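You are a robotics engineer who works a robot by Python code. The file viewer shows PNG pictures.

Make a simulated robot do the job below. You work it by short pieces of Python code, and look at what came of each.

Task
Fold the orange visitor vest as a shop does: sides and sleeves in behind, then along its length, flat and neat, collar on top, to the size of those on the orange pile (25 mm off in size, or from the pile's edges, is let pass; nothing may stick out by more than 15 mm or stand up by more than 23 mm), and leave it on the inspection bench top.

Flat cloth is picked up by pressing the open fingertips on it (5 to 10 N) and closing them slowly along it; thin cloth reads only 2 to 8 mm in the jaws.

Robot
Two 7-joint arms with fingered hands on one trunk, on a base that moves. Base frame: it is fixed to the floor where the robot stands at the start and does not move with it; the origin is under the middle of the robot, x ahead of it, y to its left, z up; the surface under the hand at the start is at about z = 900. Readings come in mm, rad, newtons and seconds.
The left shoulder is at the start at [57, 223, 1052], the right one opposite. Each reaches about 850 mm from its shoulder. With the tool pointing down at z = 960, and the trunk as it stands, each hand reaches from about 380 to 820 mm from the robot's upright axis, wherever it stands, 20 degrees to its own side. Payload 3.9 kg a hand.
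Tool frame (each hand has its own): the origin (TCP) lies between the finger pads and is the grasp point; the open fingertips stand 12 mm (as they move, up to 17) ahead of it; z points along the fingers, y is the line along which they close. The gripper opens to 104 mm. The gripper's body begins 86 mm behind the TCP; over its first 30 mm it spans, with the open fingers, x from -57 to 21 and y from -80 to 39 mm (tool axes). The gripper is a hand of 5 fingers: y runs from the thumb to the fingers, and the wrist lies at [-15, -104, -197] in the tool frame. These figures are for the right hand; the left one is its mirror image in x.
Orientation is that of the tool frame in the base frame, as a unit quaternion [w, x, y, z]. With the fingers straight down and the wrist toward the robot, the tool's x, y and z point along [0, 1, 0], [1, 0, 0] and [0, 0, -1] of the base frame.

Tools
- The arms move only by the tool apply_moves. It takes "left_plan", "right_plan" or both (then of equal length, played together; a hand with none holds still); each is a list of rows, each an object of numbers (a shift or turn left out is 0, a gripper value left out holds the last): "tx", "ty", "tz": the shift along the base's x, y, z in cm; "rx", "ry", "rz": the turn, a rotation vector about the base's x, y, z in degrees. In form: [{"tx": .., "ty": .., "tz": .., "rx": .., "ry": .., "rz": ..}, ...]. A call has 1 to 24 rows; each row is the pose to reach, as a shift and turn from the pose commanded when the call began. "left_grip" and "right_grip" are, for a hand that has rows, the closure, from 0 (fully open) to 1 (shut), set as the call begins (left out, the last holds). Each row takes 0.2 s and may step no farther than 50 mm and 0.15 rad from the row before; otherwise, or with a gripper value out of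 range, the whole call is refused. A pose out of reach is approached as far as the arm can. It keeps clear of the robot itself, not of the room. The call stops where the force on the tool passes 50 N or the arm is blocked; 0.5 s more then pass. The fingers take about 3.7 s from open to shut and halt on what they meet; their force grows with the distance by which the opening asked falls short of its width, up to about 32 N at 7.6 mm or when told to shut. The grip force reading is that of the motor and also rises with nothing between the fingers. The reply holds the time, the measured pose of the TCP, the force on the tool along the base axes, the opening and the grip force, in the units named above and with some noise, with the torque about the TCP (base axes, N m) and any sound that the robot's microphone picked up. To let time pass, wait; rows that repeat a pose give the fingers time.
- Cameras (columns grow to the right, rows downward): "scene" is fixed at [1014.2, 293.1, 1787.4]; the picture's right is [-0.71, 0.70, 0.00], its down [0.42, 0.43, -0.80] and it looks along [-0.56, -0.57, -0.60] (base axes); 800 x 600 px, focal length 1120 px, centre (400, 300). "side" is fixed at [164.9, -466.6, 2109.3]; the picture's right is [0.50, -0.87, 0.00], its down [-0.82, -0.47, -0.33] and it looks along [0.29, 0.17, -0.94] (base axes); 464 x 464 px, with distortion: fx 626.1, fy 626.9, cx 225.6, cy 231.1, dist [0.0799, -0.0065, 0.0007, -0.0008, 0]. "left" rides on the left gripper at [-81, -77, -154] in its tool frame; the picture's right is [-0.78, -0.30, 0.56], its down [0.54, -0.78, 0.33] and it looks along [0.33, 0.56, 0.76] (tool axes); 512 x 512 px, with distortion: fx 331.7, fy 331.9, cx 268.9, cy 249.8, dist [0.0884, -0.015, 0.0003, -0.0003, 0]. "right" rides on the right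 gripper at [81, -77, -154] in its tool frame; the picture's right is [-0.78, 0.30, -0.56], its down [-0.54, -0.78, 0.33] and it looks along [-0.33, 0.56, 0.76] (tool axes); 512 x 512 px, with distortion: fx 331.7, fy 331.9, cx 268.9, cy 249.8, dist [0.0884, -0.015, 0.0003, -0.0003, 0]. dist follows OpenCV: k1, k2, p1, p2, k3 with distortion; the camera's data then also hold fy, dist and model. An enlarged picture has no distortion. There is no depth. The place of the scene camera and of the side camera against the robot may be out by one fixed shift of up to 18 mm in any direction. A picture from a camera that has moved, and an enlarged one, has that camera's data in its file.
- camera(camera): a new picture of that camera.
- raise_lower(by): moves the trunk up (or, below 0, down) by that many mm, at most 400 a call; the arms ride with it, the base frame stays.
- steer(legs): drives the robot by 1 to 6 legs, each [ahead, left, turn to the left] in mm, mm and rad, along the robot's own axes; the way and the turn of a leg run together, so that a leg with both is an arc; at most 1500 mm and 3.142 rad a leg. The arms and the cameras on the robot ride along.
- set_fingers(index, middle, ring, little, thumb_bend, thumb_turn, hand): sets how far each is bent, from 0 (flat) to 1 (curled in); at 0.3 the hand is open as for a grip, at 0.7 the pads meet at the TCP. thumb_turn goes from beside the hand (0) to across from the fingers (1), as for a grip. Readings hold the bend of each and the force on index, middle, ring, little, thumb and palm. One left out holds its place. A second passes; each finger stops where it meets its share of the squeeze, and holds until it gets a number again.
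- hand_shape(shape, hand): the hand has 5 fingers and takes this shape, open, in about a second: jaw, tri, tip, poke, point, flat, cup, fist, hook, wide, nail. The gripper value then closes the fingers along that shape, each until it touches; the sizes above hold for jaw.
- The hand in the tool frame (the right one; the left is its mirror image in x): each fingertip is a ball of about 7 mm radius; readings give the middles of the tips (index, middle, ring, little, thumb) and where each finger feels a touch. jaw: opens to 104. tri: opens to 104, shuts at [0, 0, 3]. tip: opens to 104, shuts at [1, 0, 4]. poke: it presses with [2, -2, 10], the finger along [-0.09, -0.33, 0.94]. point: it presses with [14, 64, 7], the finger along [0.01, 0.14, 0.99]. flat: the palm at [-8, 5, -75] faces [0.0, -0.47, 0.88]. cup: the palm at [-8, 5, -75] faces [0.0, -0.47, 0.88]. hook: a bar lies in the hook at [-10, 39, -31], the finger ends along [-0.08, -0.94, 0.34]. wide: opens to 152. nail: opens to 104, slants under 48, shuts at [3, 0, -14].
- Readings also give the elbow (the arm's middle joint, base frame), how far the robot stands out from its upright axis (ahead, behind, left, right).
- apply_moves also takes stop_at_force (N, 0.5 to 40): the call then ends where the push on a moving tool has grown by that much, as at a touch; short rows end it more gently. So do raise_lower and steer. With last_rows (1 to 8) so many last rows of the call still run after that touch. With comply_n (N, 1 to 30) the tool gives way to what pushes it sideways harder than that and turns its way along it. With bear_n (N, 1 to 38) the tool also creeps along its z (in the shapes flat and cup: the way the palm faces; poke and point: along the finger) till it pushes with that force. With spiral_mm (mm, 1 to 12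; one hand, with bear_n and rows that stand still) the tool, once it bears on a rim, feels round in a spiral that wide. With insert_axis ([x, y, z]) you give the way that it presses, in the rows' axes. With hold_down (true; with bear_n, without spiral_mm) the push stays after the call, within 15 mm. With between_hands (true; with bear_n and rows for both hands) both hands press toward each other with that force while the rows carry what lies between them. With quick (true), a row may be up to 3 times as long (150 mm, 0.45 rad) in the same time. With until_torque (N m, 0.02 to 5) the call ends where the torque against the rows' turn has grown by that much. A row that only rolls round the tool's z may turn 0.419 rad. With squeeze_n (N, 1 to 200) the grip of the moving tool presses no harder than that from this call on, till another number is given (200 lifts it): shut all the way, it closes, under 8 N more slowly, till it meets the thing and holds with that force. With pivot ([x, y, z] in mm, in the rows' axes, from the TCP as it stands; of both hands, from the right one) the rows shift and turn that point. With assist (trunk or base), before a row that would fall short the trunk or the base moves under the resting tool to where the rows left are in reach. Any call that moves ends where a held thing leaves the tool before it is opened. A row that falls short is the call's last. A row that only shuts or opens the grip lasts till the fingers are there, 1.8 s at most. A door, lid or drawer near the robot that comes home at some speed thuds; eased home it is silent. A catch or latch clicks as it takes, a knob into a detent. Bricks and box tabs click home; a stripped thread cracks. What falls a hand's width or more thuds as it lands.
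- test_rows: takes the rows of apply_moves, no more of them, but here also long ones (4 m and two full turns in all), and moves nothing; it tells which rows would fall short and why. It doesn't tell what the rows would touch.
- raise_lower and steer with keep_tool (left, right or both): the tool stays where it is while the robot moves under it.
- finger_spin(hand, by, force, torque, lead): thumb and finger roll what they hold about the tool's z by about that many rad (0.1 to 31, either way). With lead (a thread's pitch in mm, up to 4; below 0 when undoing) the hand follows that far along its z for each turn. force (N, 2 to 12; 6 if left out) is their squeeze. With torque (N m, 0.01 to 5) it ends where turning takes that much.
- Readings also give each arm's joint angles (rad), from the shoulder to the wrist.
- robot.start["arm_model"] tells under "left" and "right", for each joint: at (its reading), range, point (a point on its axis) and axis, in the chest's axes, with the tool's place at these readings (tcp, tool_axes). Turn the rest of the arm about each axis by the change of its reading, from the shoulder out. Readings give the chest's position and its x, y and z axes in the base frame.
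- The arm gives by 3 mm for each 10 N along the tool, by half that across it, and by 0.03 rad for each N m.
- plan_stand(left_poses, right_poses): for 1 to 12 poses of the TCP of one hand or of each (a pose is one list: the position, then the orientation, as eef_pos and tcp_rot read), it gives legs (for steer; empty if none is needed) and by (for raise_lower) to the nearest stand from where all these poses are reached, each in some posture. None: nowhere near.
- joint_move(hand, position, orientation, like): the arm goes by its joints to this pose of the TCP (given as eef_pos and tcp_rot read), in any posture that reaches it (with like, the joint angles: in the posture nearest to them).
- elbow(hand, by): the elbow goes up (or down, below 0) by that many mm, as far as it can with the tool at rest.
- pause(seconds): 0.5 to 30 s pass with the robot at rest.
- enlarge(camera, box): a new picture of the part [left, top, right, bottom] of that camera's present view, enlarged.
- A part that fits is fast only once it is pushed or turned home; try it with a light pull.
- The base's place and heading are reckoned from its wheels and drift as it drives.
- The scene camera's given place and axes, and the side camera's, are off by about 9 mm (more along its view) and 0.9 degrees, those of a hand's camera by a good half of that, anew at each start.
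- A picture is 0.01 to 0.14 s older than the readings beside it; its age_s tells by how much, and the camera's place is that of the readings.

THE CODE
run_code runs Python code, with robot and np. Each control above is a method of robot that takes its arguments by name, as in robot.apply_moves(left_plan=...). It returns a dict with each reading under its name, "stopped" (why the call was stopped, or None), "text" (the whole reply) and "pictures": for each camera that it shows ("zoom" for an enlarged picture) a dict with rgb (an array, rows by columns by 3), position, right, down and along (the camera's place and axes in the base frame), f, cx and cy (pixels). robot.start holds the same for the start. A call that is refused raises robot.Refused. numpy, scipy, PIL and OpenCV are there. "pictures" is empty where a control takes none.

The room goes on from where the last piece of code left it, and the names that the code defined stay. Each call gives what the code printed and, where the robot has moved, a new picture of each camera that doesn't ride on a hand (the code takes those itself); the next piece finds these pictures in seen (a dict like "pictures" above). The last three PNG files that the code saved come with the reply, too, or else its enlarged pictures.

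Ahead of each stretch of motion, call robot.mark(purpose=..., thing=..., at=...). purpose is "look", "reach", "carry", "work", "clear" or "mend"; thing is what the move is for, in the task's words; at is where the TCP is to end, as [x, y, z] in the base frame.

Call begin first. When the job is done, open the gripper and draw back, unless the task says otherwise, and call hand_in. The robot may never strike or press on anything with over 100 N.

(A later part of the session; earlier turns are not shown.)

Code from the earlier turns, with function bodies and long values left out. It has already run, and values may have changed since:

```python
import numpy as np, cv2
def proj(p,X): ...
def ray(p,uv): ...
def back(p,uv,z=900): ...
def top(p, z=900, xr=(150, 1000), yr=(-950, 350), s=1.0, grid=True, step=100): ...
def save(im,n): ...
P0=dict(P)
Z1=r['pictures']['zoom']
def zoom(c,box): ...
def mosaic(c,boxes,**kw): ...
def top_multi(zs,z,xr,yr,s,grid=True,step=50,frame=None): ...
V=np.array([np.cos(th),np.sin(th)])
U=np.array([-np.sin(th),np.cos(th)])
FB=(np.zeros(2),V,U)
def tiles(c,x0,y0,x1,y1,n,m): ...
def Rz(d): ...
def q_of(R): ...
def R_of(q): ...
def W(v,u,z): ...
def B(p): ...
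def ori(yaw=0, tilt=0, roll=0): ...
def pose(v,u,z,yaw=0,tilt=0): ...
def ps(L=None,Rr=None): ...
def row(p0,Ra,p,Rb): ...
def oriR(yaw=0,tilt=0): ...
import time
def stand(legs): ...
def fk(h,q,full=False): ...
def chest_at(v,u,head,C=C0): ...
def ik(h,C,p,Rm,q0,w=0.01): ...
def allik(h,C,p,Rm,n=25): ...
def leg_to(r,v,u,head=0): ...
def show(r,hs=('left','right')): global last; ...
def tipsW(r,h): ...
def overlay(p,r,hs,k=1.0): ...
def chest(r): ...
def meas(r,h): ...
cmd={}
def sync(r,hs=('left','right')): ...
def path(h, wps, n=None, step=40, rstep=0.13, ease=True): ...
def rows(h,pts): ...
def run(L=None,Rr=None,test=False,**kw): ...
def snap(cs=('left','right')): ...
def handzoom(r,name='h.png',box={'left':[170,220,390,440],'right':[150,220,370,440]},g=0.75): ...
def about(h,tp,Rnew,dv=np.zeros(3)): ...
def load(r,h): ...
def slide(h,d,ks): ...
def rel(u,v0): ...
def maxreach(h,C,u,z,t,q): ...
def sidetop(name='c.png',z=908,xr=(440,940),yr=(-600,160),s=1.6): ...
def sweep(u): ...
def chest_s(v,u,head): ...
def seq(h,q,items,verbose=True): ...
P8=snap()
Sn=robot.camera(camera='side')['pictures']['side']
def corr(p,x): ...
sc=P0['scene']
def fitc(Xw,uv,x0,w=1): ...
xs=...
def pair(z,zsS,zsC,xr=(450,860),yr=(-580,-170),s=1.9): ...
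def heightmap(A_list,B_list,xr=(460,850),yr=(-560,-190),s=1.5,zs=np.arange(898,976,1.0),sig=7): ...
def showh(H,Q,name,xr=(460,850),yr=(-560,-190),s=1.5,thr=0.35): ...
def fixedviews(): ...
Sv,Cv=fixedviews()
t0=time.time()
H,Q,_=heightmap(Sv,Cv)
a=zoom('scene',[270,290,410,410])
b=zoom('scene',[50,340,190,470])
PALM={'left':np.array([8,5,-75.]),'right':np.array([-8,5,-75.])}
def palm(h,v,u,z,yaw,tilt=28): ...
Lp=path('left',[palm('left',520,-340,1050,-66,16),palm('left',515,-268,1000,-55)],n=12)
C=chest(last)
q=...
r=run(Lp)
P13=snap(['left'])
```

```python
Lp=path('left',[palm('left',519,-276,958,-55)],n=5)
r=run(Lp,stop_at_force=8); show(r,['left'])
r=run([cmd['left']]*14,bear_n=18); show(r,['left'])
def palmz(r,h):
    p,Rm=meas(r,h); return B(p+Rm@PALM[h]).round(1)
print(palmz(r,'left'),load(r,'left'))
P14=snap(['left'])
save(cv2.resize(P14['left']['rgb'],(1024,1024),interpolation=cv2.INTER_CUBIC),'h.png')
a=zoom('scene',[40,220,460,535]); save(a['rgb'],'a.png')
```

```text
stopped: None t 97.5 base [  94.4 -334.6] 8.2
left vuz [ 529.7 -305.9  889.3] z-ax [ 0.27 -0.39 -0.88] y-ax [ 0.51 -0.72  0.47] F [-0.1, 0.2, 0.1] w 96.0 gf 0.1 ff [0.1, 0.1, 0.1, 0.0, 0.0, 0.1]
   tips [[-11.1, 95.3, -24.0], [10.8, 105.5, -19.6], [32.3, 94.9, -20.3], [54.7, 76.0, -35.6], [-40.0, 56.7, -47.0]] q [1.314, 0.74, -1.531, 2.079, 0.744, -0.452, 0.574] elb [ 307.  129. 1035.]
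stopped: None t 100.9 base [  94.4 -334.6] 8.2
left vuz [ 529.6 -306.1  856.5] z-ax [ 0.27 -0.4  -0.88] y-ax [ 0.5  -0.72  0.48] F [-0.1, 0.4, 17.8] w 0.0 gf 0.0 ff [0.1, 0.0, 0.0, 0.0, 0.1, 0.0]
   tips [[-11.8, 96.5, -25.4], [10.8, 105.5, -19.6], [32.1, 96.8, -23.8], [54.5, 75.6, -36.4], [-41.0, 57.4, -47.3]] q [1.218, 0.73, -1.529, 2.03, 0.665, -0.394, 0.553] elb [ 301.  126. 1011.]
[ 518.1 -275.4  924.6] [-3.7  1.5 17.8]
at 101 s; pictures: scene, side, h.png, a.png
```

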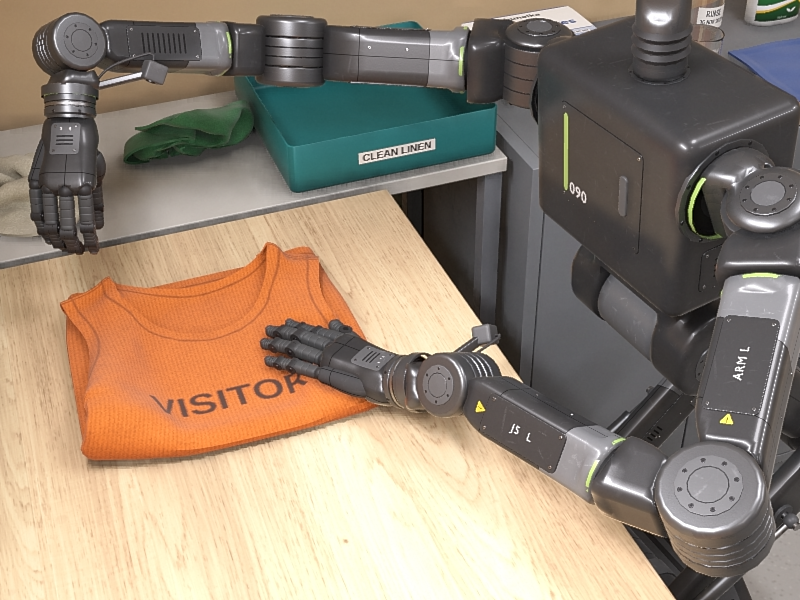

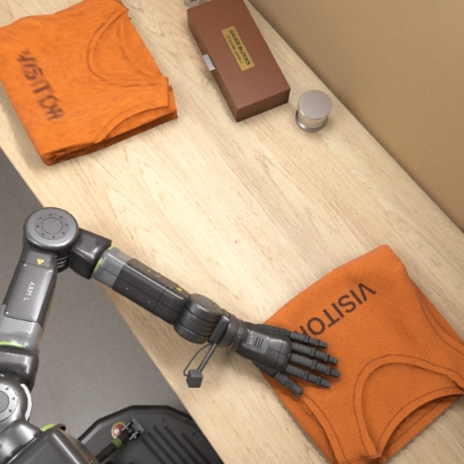

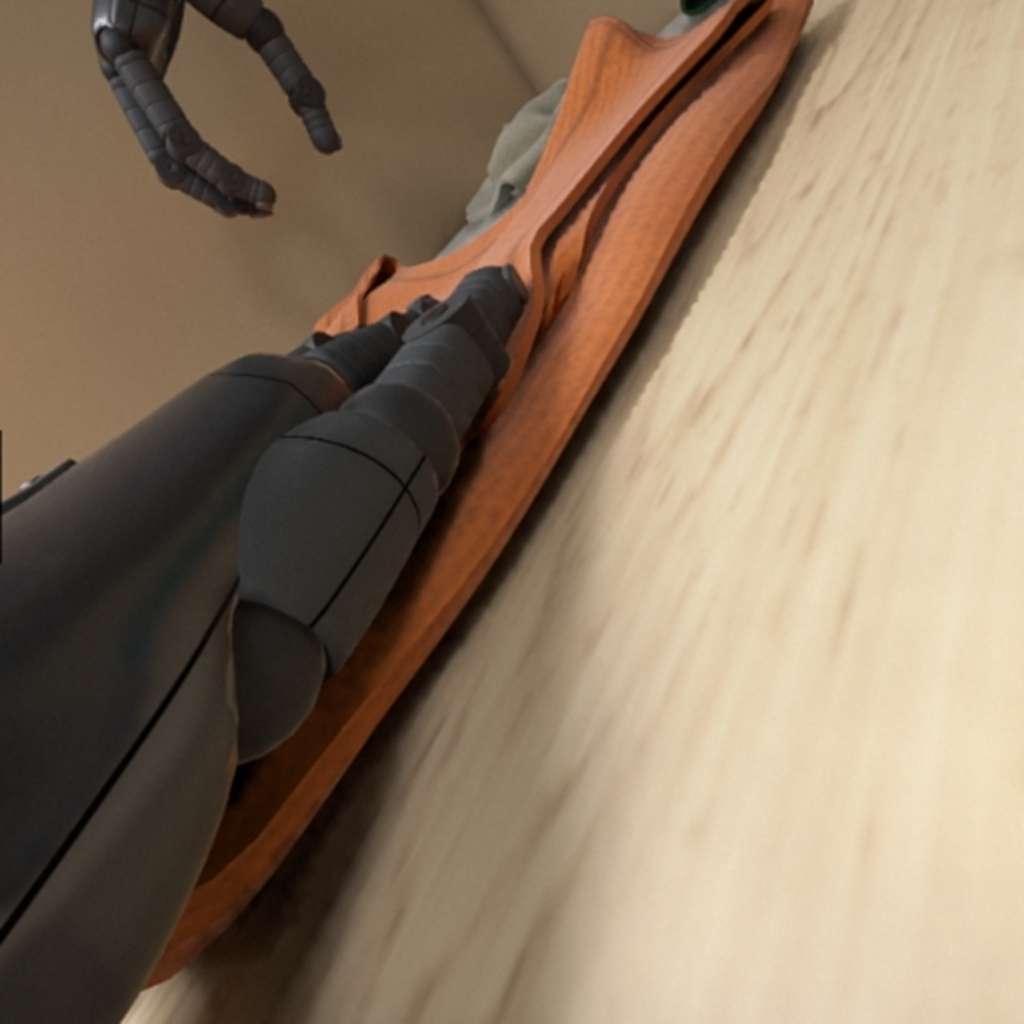

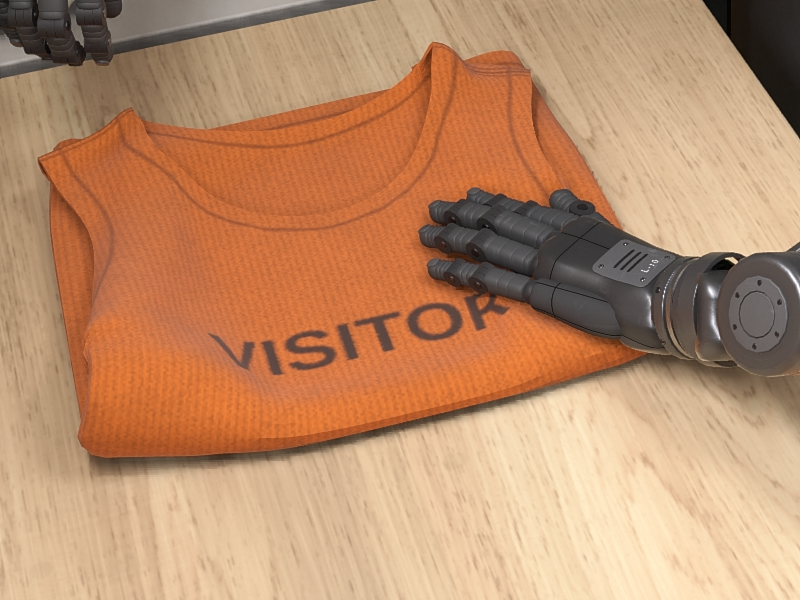

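```python
robot.mark(purpose='clear',thing='orange visitor vest, near fold corner',at=[float(a) for a in palm('left',517,-270,1000,-55)[0]])
Lp=path('left',[palm('left',518,-275,960,-55),palm('left',517,-270,1000,-55)],n=7)
r=run(Lp); show(r,['left'])
P15=snap(['left'])
save(cv2.resize(P15['left']['rgb'],(1024,1024),interpolation=cv2.INTER_CUBIC),'h.png')
a=zoom('scene',[40,220,460,535]); save(a['rgb'],'a.png')
```

```text
stopped: None t 103.1 base [  94.4 -334.6] 8.2
left vuz [ 528.2 -299.1  921.6] z-ax [ 0.26 -0.37 -0.89] y-ax [ 0.51 -0.73  0.46] F [-0.1, 0.2, -0.1] w 96.0 gf 0.1 ff [0.1, 0.0, 0.0, 0.1, 0.0, 0.0]
   tips [[-12.1, 95.3, -24.7], [10.8, 105.5, -19.6], [32.1, 96.8, -23.8], [55.1, 75.3, -36.0], [-41.3, 56.2, -47.4]] q [1.4, 0.763, -1.513, 2.121, 0.857, -0.511, 0.548] elb [ 309.  135. 1057.]
at 103 s; pictures: scene, side, h.png, a.png
```

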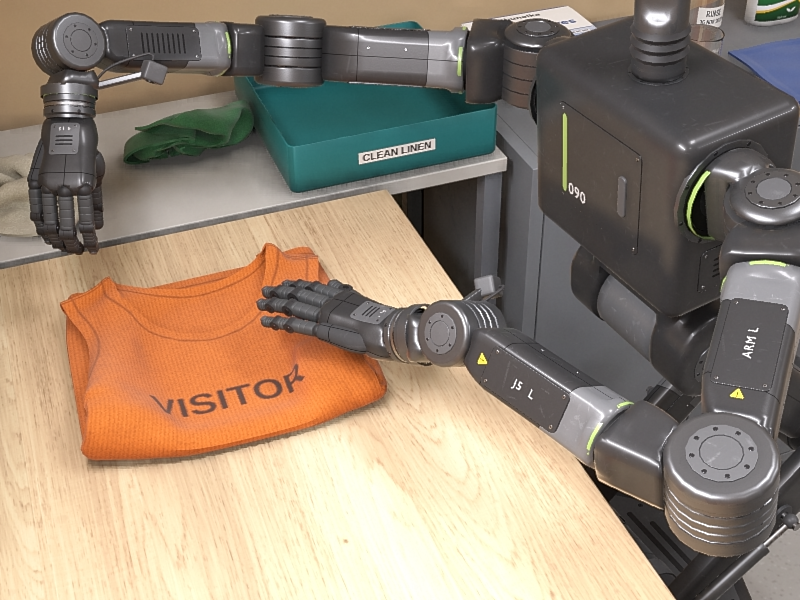

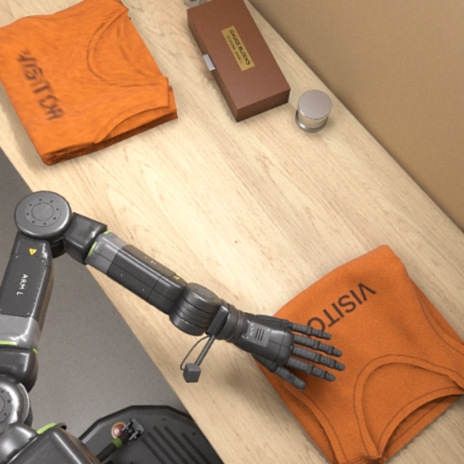

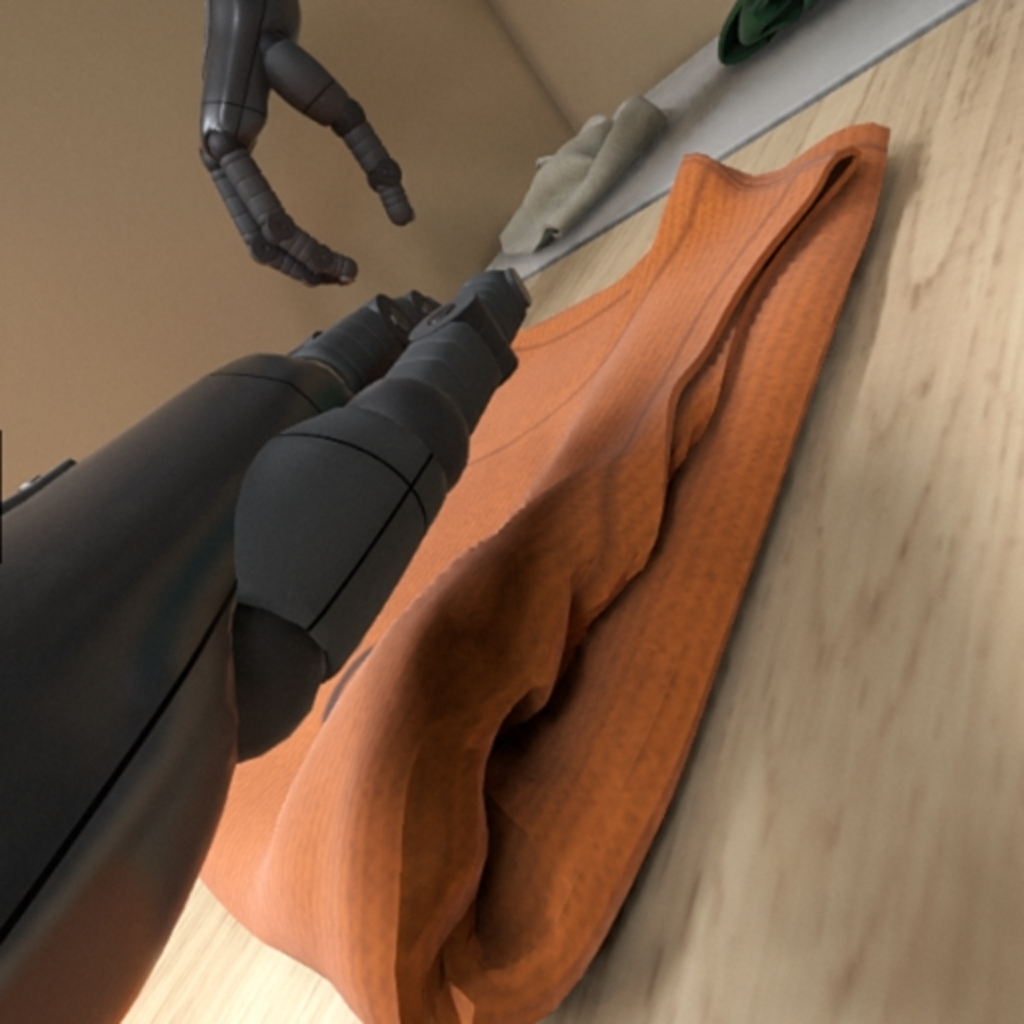

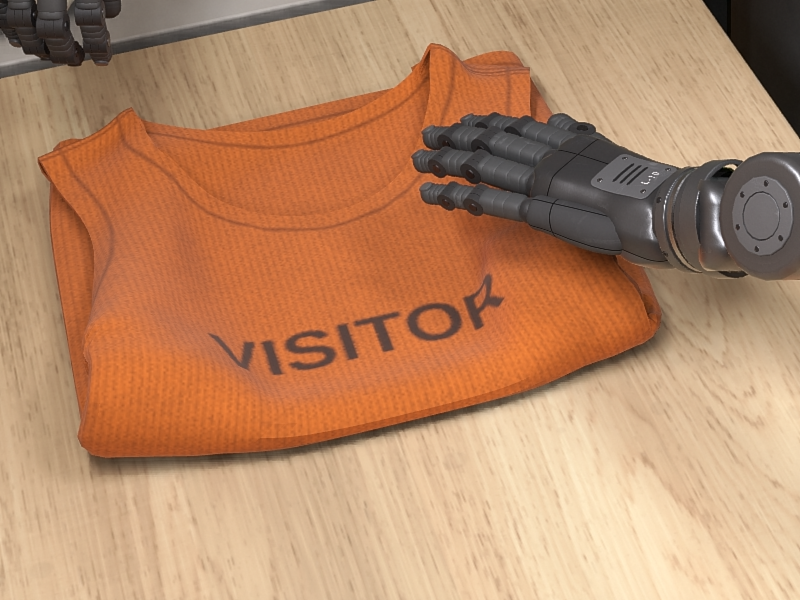

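```python
robot.mark(purpose='work',thing='orange visitor vest, press far fold corner flat',at=[float(a) for a in palm('left',783,-274,930,-45)[0]])
Lp=path('left',[palm('left',650,-270,1010,-50),palm('left',782,-272,1000,-45)],n=10)
t=run(Lp+[palm('left',783,-274,925,-45)],test=True)
if 'every row' in t['text']:
    r=run(Lp); show(r,['left'])
    Sv,Cv=fixedviews()
    H,Q,_=heightmap(Sv,Cv); showh(H,Q,'a.png')
    save(pair(950,Sv,Cv),'b.png')
    P16=snap(['left']); save(cv2.resize(P16['left']['rgb'],(900,900),interpolation=cv2.INTER_CUBIC),'h.png')
```

```text
every row is in reach
left fingertips at the last pose, as now bent (base frame): [[629.0, -668.0, 913.0], [655.0, -670.0, 913.0], [671.0, -653.0, 912.0], [683.0, -622.0, 913.0], [585.0, -637.0, 914.0]]
stopped: None t 106.3 base [  94.4 -334.6] 8.2
left vuz [ 798.9 -299.1  921.5] z-ax [ 0.33 -0.32 -0.89] y-ax [ 0.63 -0.62  0.46] F [0.1, 0.0, -0.1] w 96.0 gf 0.1 ff [0.0, 0.0, 0.0, 0.1, 0.1, 0.1]
   tips [[-11.2, 96.6, -24.7], [10.8, 105.5, -19.6], [32.1, 96.8, -23.8], [55.1, 75.3, -36.0], [-41.3, 56.2, -47.4]] q [1.484, 0.202, -1.445, 0.902, 1.841, -0.468, -0.518] elb [ 409.  -17. 1066.]
at 106 s; pictures: scene, side, a.png, b.png, h.png
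```

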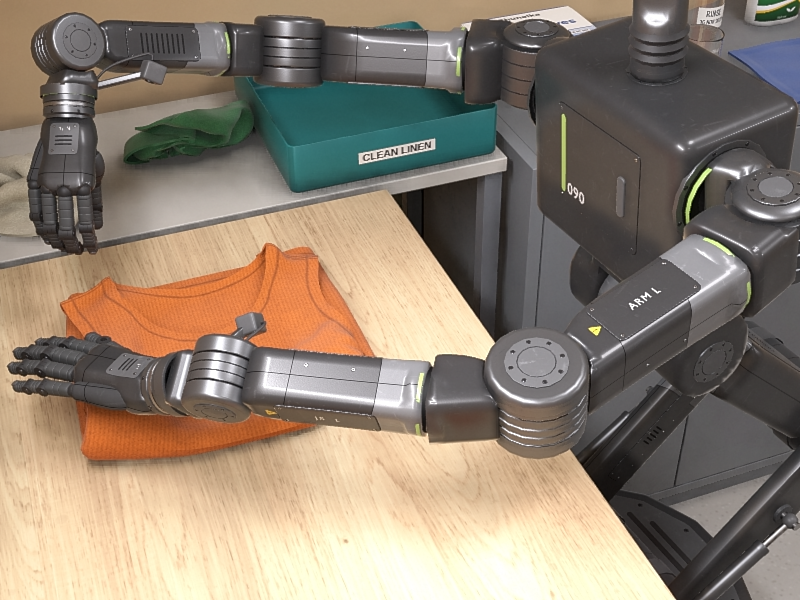

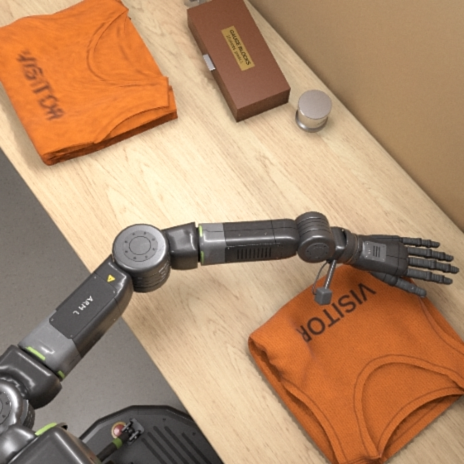

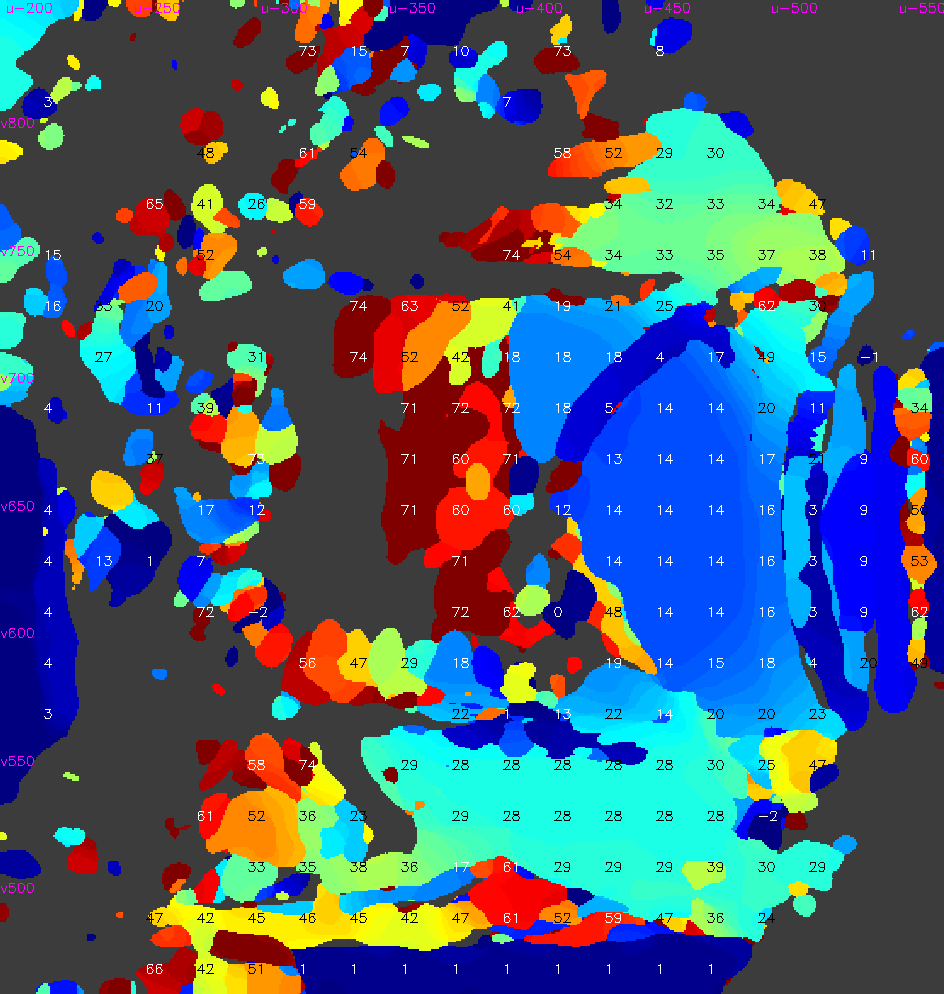

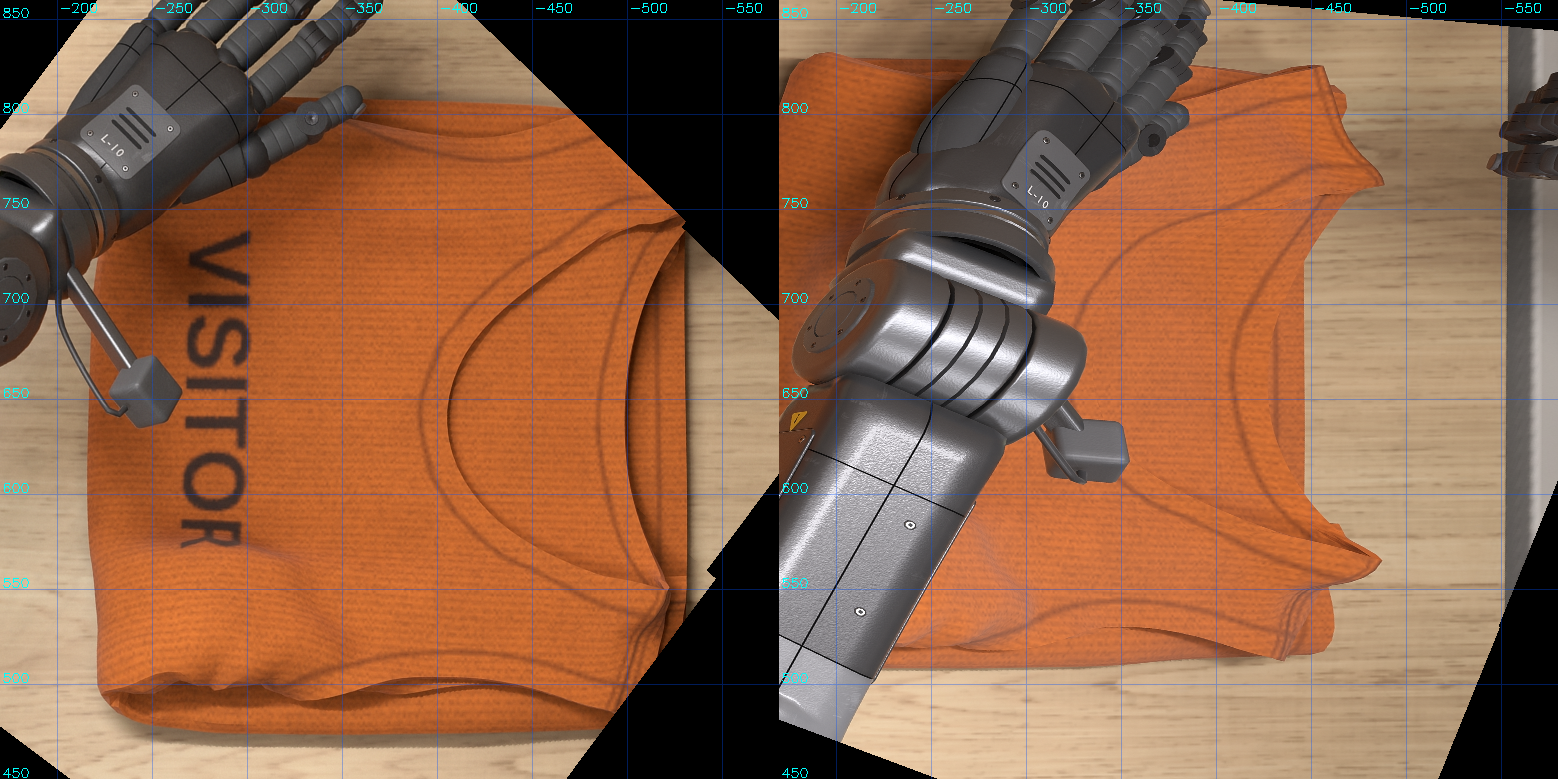

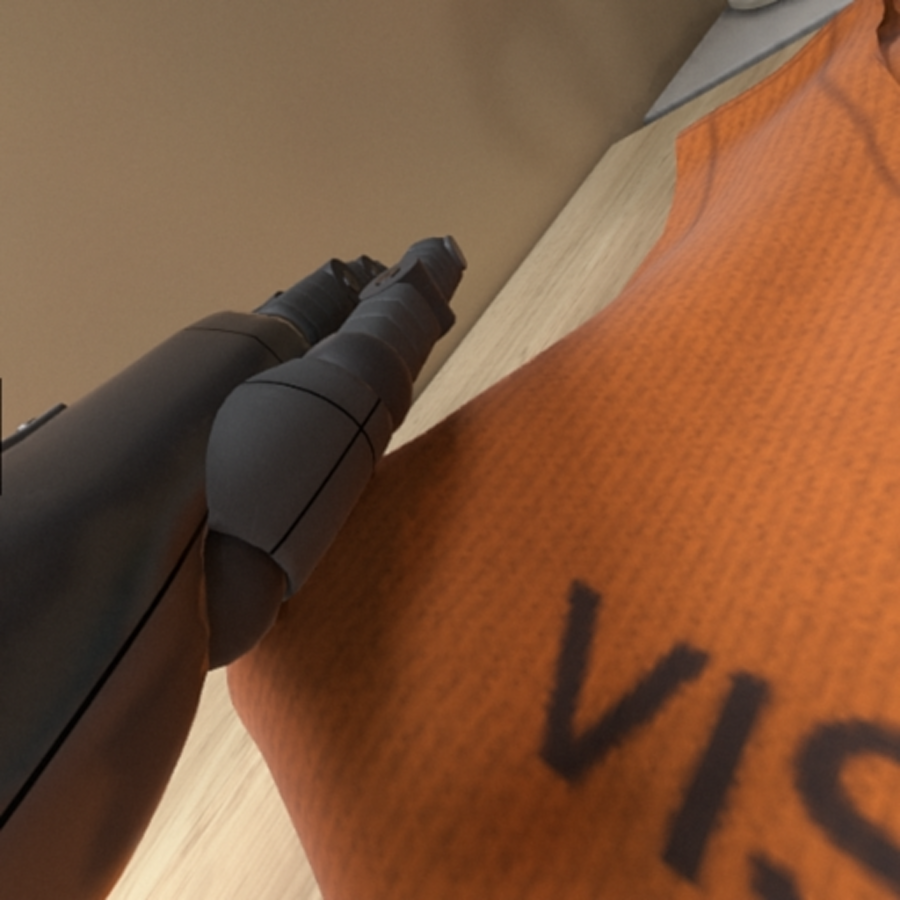

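```python
Lp=path('left',[palm('left',784,-274,948,-45)],n=5)
r=run(Lp,stop_at_force=8); show(r,['left'])
r=run([cmd['left']]*14,bear_n=20); show(r,['left'])
print(palmz(r,'left'),load(r,'left'))
a=zoom('scene',[0,240,400,540]); save(a['rgb'],'a.png')
zs=sidetop(z=925,yr=(-600,-100),s=2)
```

```text
stopped: None t 109.0 base [  94.4 -334.6] 8.2
left vuz [ 800.2 -301.4  870.4] z-ax [ 0.32 -0.32 -0.89] y-ax [ 0.63 -0.63  0.45] F [0.3, 0.3, 2.8] w 96.0 gf 0.1 ff [0.0, 0.0, 0.1, 0.0, 0.0, 0.0]
   tips [[-11.2, 96.6, -24.7], [10.8, 105.5, -19.6], [32.1, 96.8, -23.8], [55.1, 75.3, -36.0], [-40.2, 56.2, -47.1]] q [1.374, 0.155, -1.37, 0.812, 1.857, -0.454, -0.672] elb [ 405.  -33. 1032.]
stopped: None t 112.2 base [  94.3 -334.7] 8.2
left vuz [ 800.5 -302.2  860.1] z-ax [ 0.33 -0.32 -0.89] y-ax [ 0.64 -0.62  0.46] F [-1.9, 1.0, 19.8] w 96.0 gf 0.0 ff [0.0, 0.1, 0.0, 0.1, 0.1, 0.0]
   tips [[-11.2, 96.6, -24.7], [10.8, 105.5, -19.6], [32.1, 96.8, -23.8], [55.1, 75.3, -36.0], [-41.8, 56.6, -47.1]] q [1.342, 0.129, -1.33, 0.761, 1.873, -0.461, -0.737] elb [ 404.  -42. 1023.]
[ 784.8 -275.4  929. ] [-14.6   6.9  19.8]
at 112 s; pictures: scene, side, a.png, c.png
```

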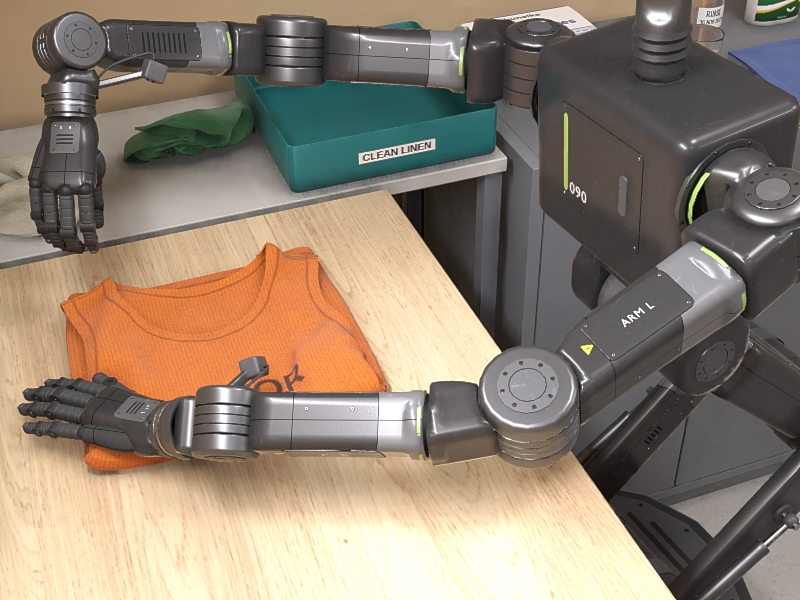

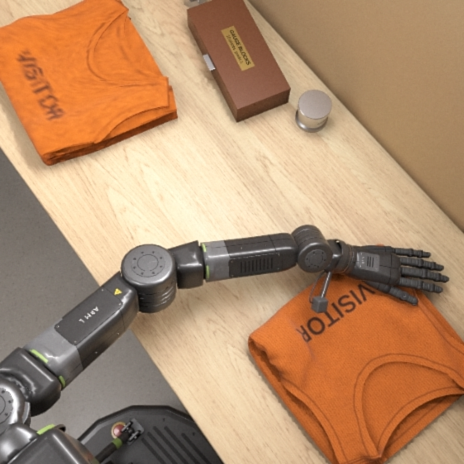

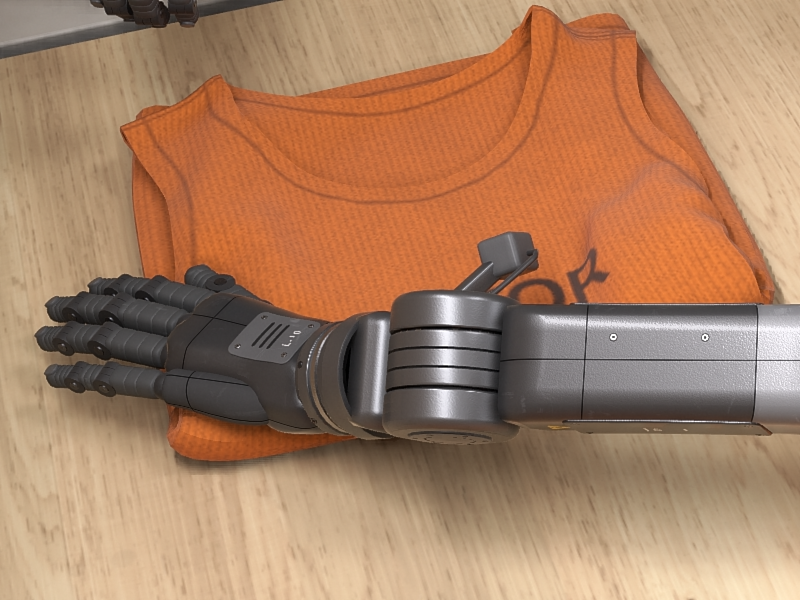

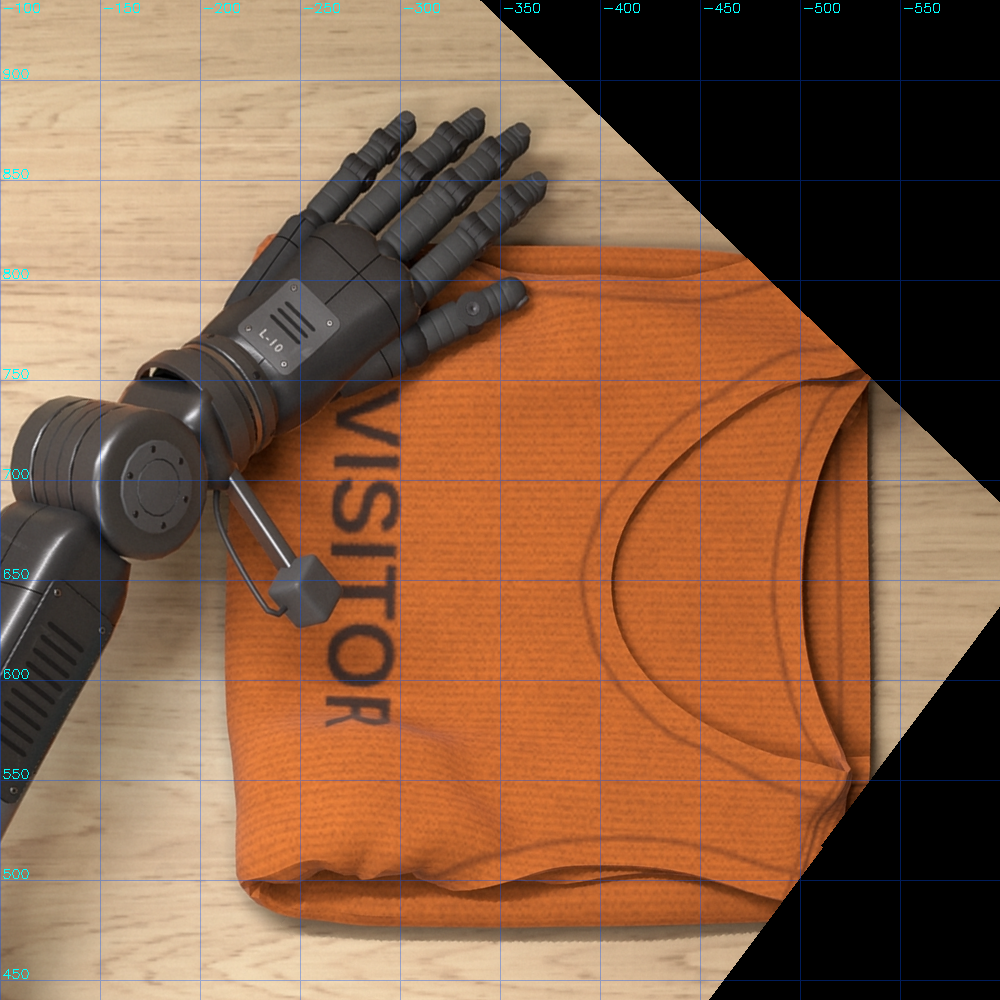

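```python
robot.mark(purpose='clear',thing='orange visitor vest',at=[float(a) for a in palm('left',470,-20,1080,-35)[0]])
Lp=path('left',[palm('left',784,-274,965,-45),palm('left',750,-245,1020,-44),palm('left',470,-20,1085,-35,22)],n=17)
t=run(Lp,test=True)
if 'every row' in t['text']:
    r=run(Lp); show(r,['left'])
    Sv,Cv=fixedviews()
    H,Q,SC=heightmap(Sv,Cv); showh(H,Q,'a.png')
    save(pair(925,Sv,Cv),'b.png')
    a=zoom('scene',[40,220,420,505]); save(a['rgb'],'c.png')
```

```text
every row is in reach
left fingertips at the last pose, as now bent (base frame): [[460.0, -303.0, 1060.0], [485.0, -301.0, 1059.0], [498.0, -282.0, 1059.0], [505.0, -249.0, 1062.0], [411.0, -279.0, 1065.0]]
stopped: None t 116.1 base [  94.4 -334.6] 8.2
left vuz [ 483.5  -37.8 1001. ] z-ax [ 0.3  -0.22 -0.93] y-ax [ 0.75 -0.54  0.38] F [0.1, -0.2, -0.2] w 96.0 gf 0.0 ff [0.0, 0.0, 0.0, 0.1, 0.1, 0.0]
   tips [[-11.2, 96.6, -24.7], [10.8, 105.5, -19.6], [32.1, 96.8, -23.8], [55.1, 75.3, -36.0], [-40.7, 57.3, -46.9]] q [1.705, 1.522, -1.518, 2.234, 1.702, -0.62, -0.079] elb [  87.  220. 1121.]
at 116 s; pictures: scene, side, a.png, b.png, c.png
```

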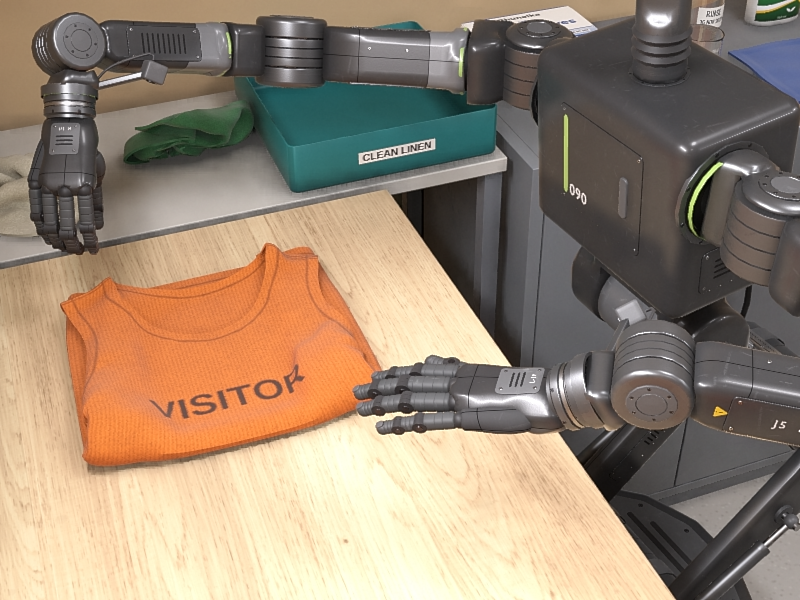

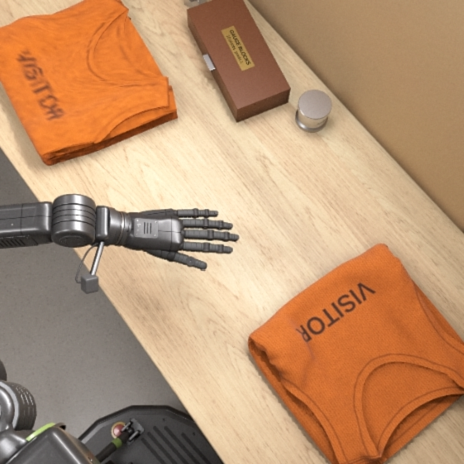

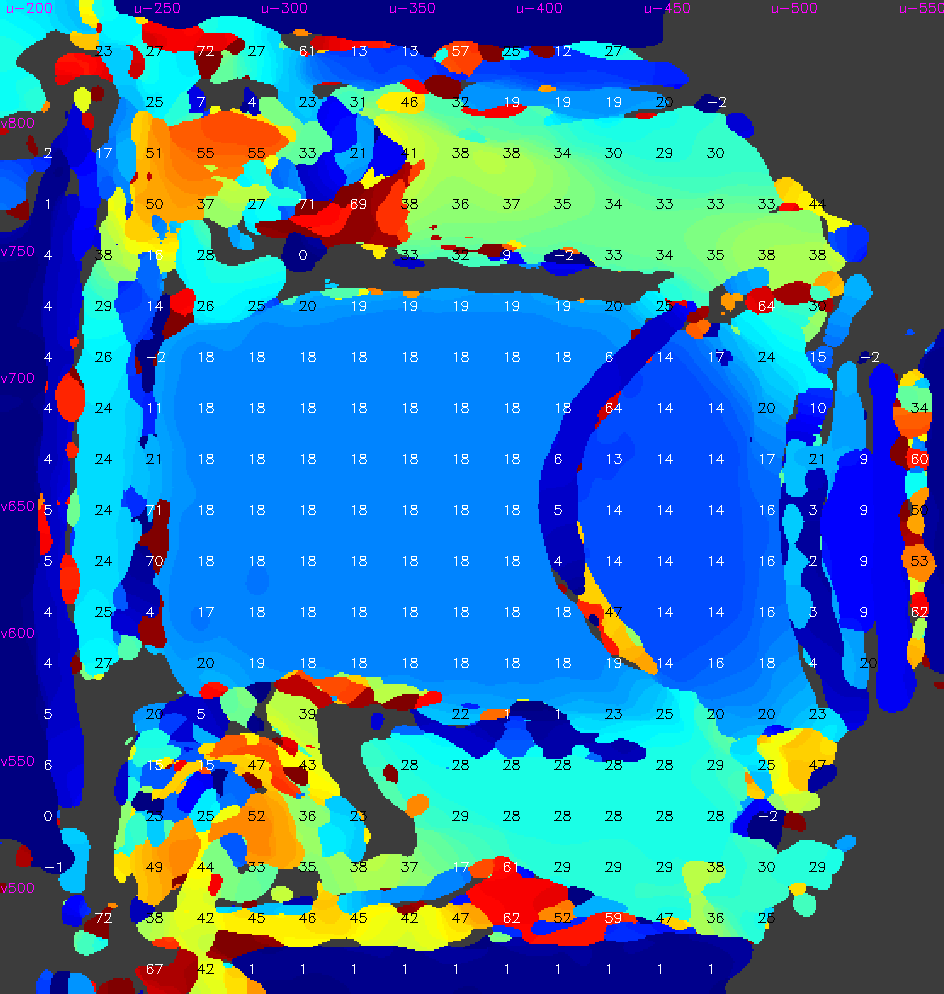

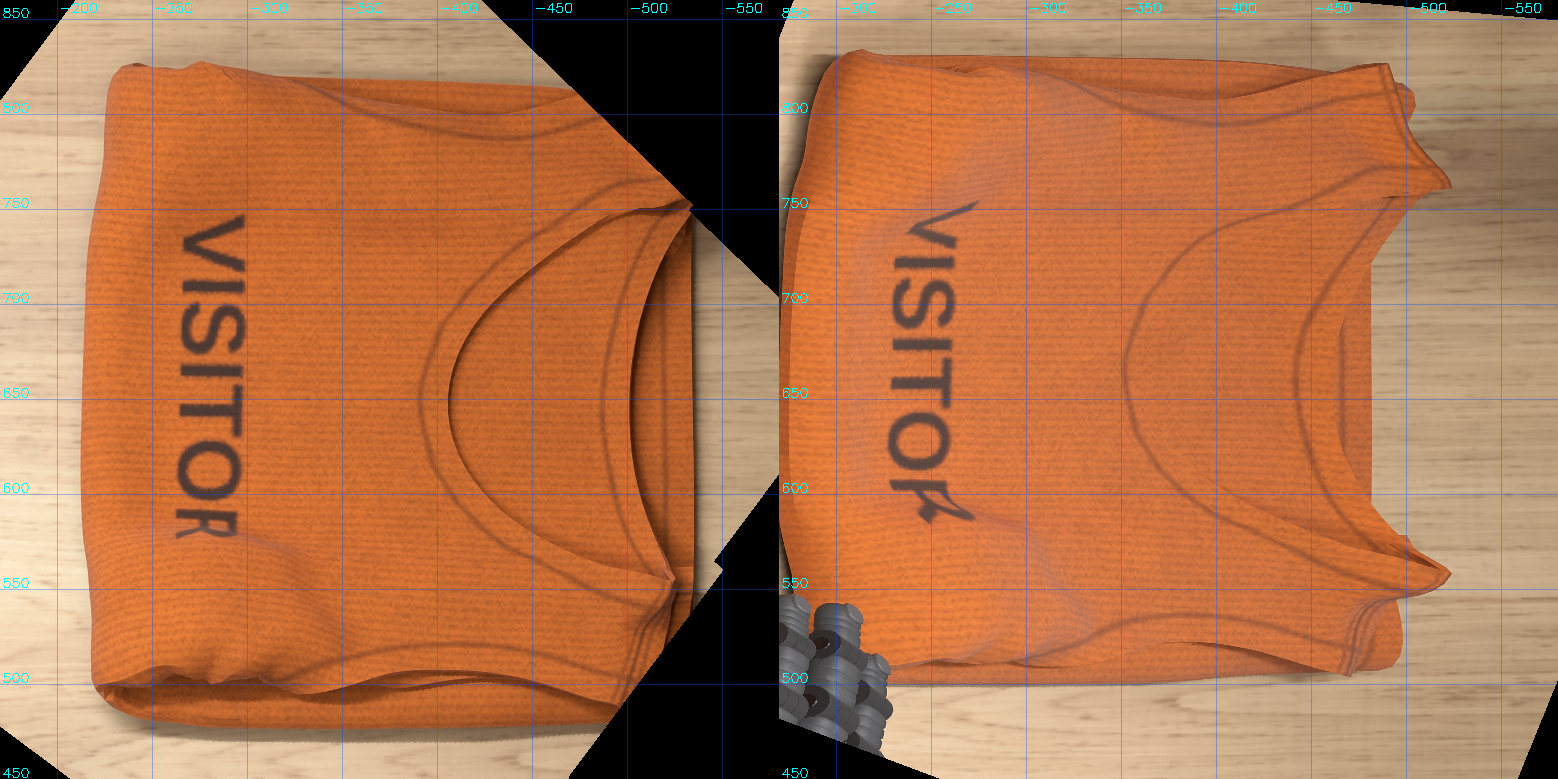

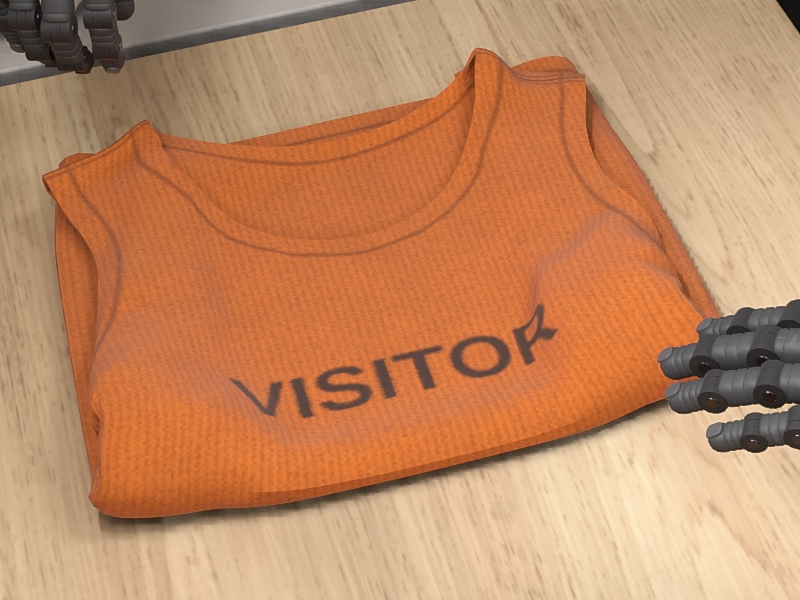

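```python
def warpH(zs,Hm,xr,yr,s):
    xs_=np.arange(xr[1],xr[0],-1/s); ys_=np.arange(yr[1],yr[0],-1/s); Y,X=np.meshgrid(ys_,xs_)
    Wd=X[...,None]*V+Y[...,None]*U; P3=np.concatenate([Wd,(900+Hm)[...,None]],-1)
    im=np.zeros(X.shape,np.float32)
    for p in zs[::-1]:
        uv=proj(p,P3).astype(np.float32); h,w=p['rgb'].shape[:2]
        m=(uv[...,0]>1)&(uv[...,0]<w-2)&(uv[...,1]>1)&(uv[...,1]<h-2)
        if m.any():
            if 'g' not in p: p['g']=p['rgb'].astype(np.float32).mean(2)
            im[m]=cv2.remap(p['g'],uv[...,0],uv[...,1],cv2.INTER_LINEAR)[m]
    return im
def nrm(g):
    a=cv2.GaussianBlur(g,(0,0),0.9)-cv2.GaussianBlur(g,(0,0),4); return a/np.sqrt(cv2.GaussianBlur(a*a,(0,0),5)+0.3)
def slant_map(A,Bv,xr,yr,s=1.5,zs=np.arange(10,74,1.0),sig=7,slopes=None):
    # sweep slanted planes, keep the best score per cell
    xs_=np.arange(xr[1],xr[0],-1/s); ys_=np.arange(yr[1],yr[0],-1/s); Y,X=np.meshgrid(ys_,xs_)
    Xc,Yc=X-X.mean(),Y-Y.mean(); best=np.full(X.shape,-1.); Hb=np.zeros(X.shape)
    G=lambda x:cv2.GaussianBlur(x,(0,0),sig)
    for a,b in slopes:
        T=a*Xc+b*Yc
        for z in np.arange(zs[0]-T.max(),zs[-1]-T.min(),1.0):
            Hm=z+T; ia,ib=nrm(warpH(A,Hm,xr,yr,s)),nrm(warpH(Bv,Hm,xr,yr,s))
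            q=G(ia*ib)/np.sqrt(G(ia*ia)*G(ib*ib)+1e-6); m=(q>best)&(Hm>=zs[0])&(Hm<=zs[-1]); best[m]=q[m]; Hb[m]=Hm[m]
    return Hb,best
SL=[(a,b) for a in (-0.5,-0.25,0,0.25,0.5) for b in (-0.4,0,0.3)]
def corner_maps():
    out={}
    for nm,(vc,uc) in {'near':(535,-290),'far':(775,-290)}.items():
        A=[zoom('side',[int(x) for x in np.r_[proj(Sn,W(vc,uc,945))-48,proj(Sn,W(vc,uc,945))+48]])]
        c=proj(corr(sc,xs),W(vc,uc,945)); Bv=[corr(zoom('scene',[int(max(0,c[0]-80)),int(c[1]-60),int(max(0,c[0]-80))+160,int(c[1]+60)]),xs)]
        xr,yr=(vc-55,vc+55),(uc-65,uc+65)
        Hb,Qb=slant_map(A,Bv,xr,yr,slopes=SL); out[nm]=(Hb,Qb)
        print(nm,'u:',list(range(uc+60,uc-61,-10)))
        for v in range(vc+50,vc-51,-10):
            print(v,' '.join(('%3d'%Hb[int((xr[1]-v)*1.5),int((yr[1]-u)*1.5)] if Qb[int((xr[1]-v)*1.5),int((yr[1]-u)*1.5)]>0.62 else '  .') for u in range(uc+60,uc-61,-10)))
    return out
t0=time.time(); CM=corner_maps(); print(time.time()-t0)
def tri(obs):
    A=np.zeros((3,3)); b=np.zeros(3)
    for p,uv in obs:
        d=ray(p,uv)[0]; d/=np.linalg.norm(d); M=np.eye(3)-np.outer(d,d); A+=M; b+=M@p['position']
    return np.linalg.solve(A,b)
print('pile neck pt',B(tri([(P0['left'],(274.5,191.5)),(P8['left'],(308,270))])),B(tri([(Z1,(388,176)),(P8['left'],(414.5,289))])),B(tri([(Z1,(390,246)),(P0['left'],(309,202))])))
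a=zoom('side',[30,80,190,180]); save(cv2.resize(a['rgb'],(1000,1000),interpolation=cv2.INTER_CUBIC),'a.png')
```

```text
near u: [-230, -240, -250, -260, -270, -280, -290, -300, -310, -320, -330, -340, -350]
585   .   .   .   .  21  20  19   .  18  18  17  17  19
575   .   .   .   .   .   .   .   .   .   .   .  21  20
565  35   .   .   .  42   .   .   .   .   .   .   .  24
555  37  41   .  45  45   .   .   .  30   .   .   .  27
545  38  42  45  46  64   .   .  18  14   .   .   .  29
535  38  43  46   .  68   .   .   .  24   .   .   .   .
525   .  44  48  50  70  52   .   .   .   .   .   .   .
515   .  46  50  52   .   .   .   .   .   .   .   .  35
505   .  44  49   .  42   .   .   .   .   .  37  36   .
495   .   .   .   .   .   .   .  41   .   .  21  19   .
485   .   .  39  40  40  19  19  45  44  44  46  40  42
far u: [-230, -240, -250, -260, -270, -280, -290, -300, -310, -320, -330, -340, -350]
825  59  63  27  24   .  34  28  24  20  15  13  12  12
815   .   .   .   .   .   .   .   .   .   .   .   .   .
805   .  44  48  28   .   .   .   .   .   .  43  39  36
795   .  43  49  53  55  55  55  55  52  49  45  42  39
785   .  43  48  52  53  52  52  52  50  48  45  42  40
775   .  43  48  51  51  50  48  47  46  44  42  40  38
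765  37  42  46  49  48  46  44   .  40  40  39  38  36
755  35  40  43  44  43  41  38   .   .  34  34  34  33
745  32  36  38   .   .   .  28  28  27  26  15   .   .
735  29  31   .   .  27  26  24  22  21  21  20  20  20
725  27  13  72  22  22  21  19  18  18  18  17  18  18
23.59279727935791
pile neck pt [682.   303.26 964.83] [ 627.97  237.75 1086.28] [645.42 242.04 979.12]
at 116 s; pictures: a.png
```

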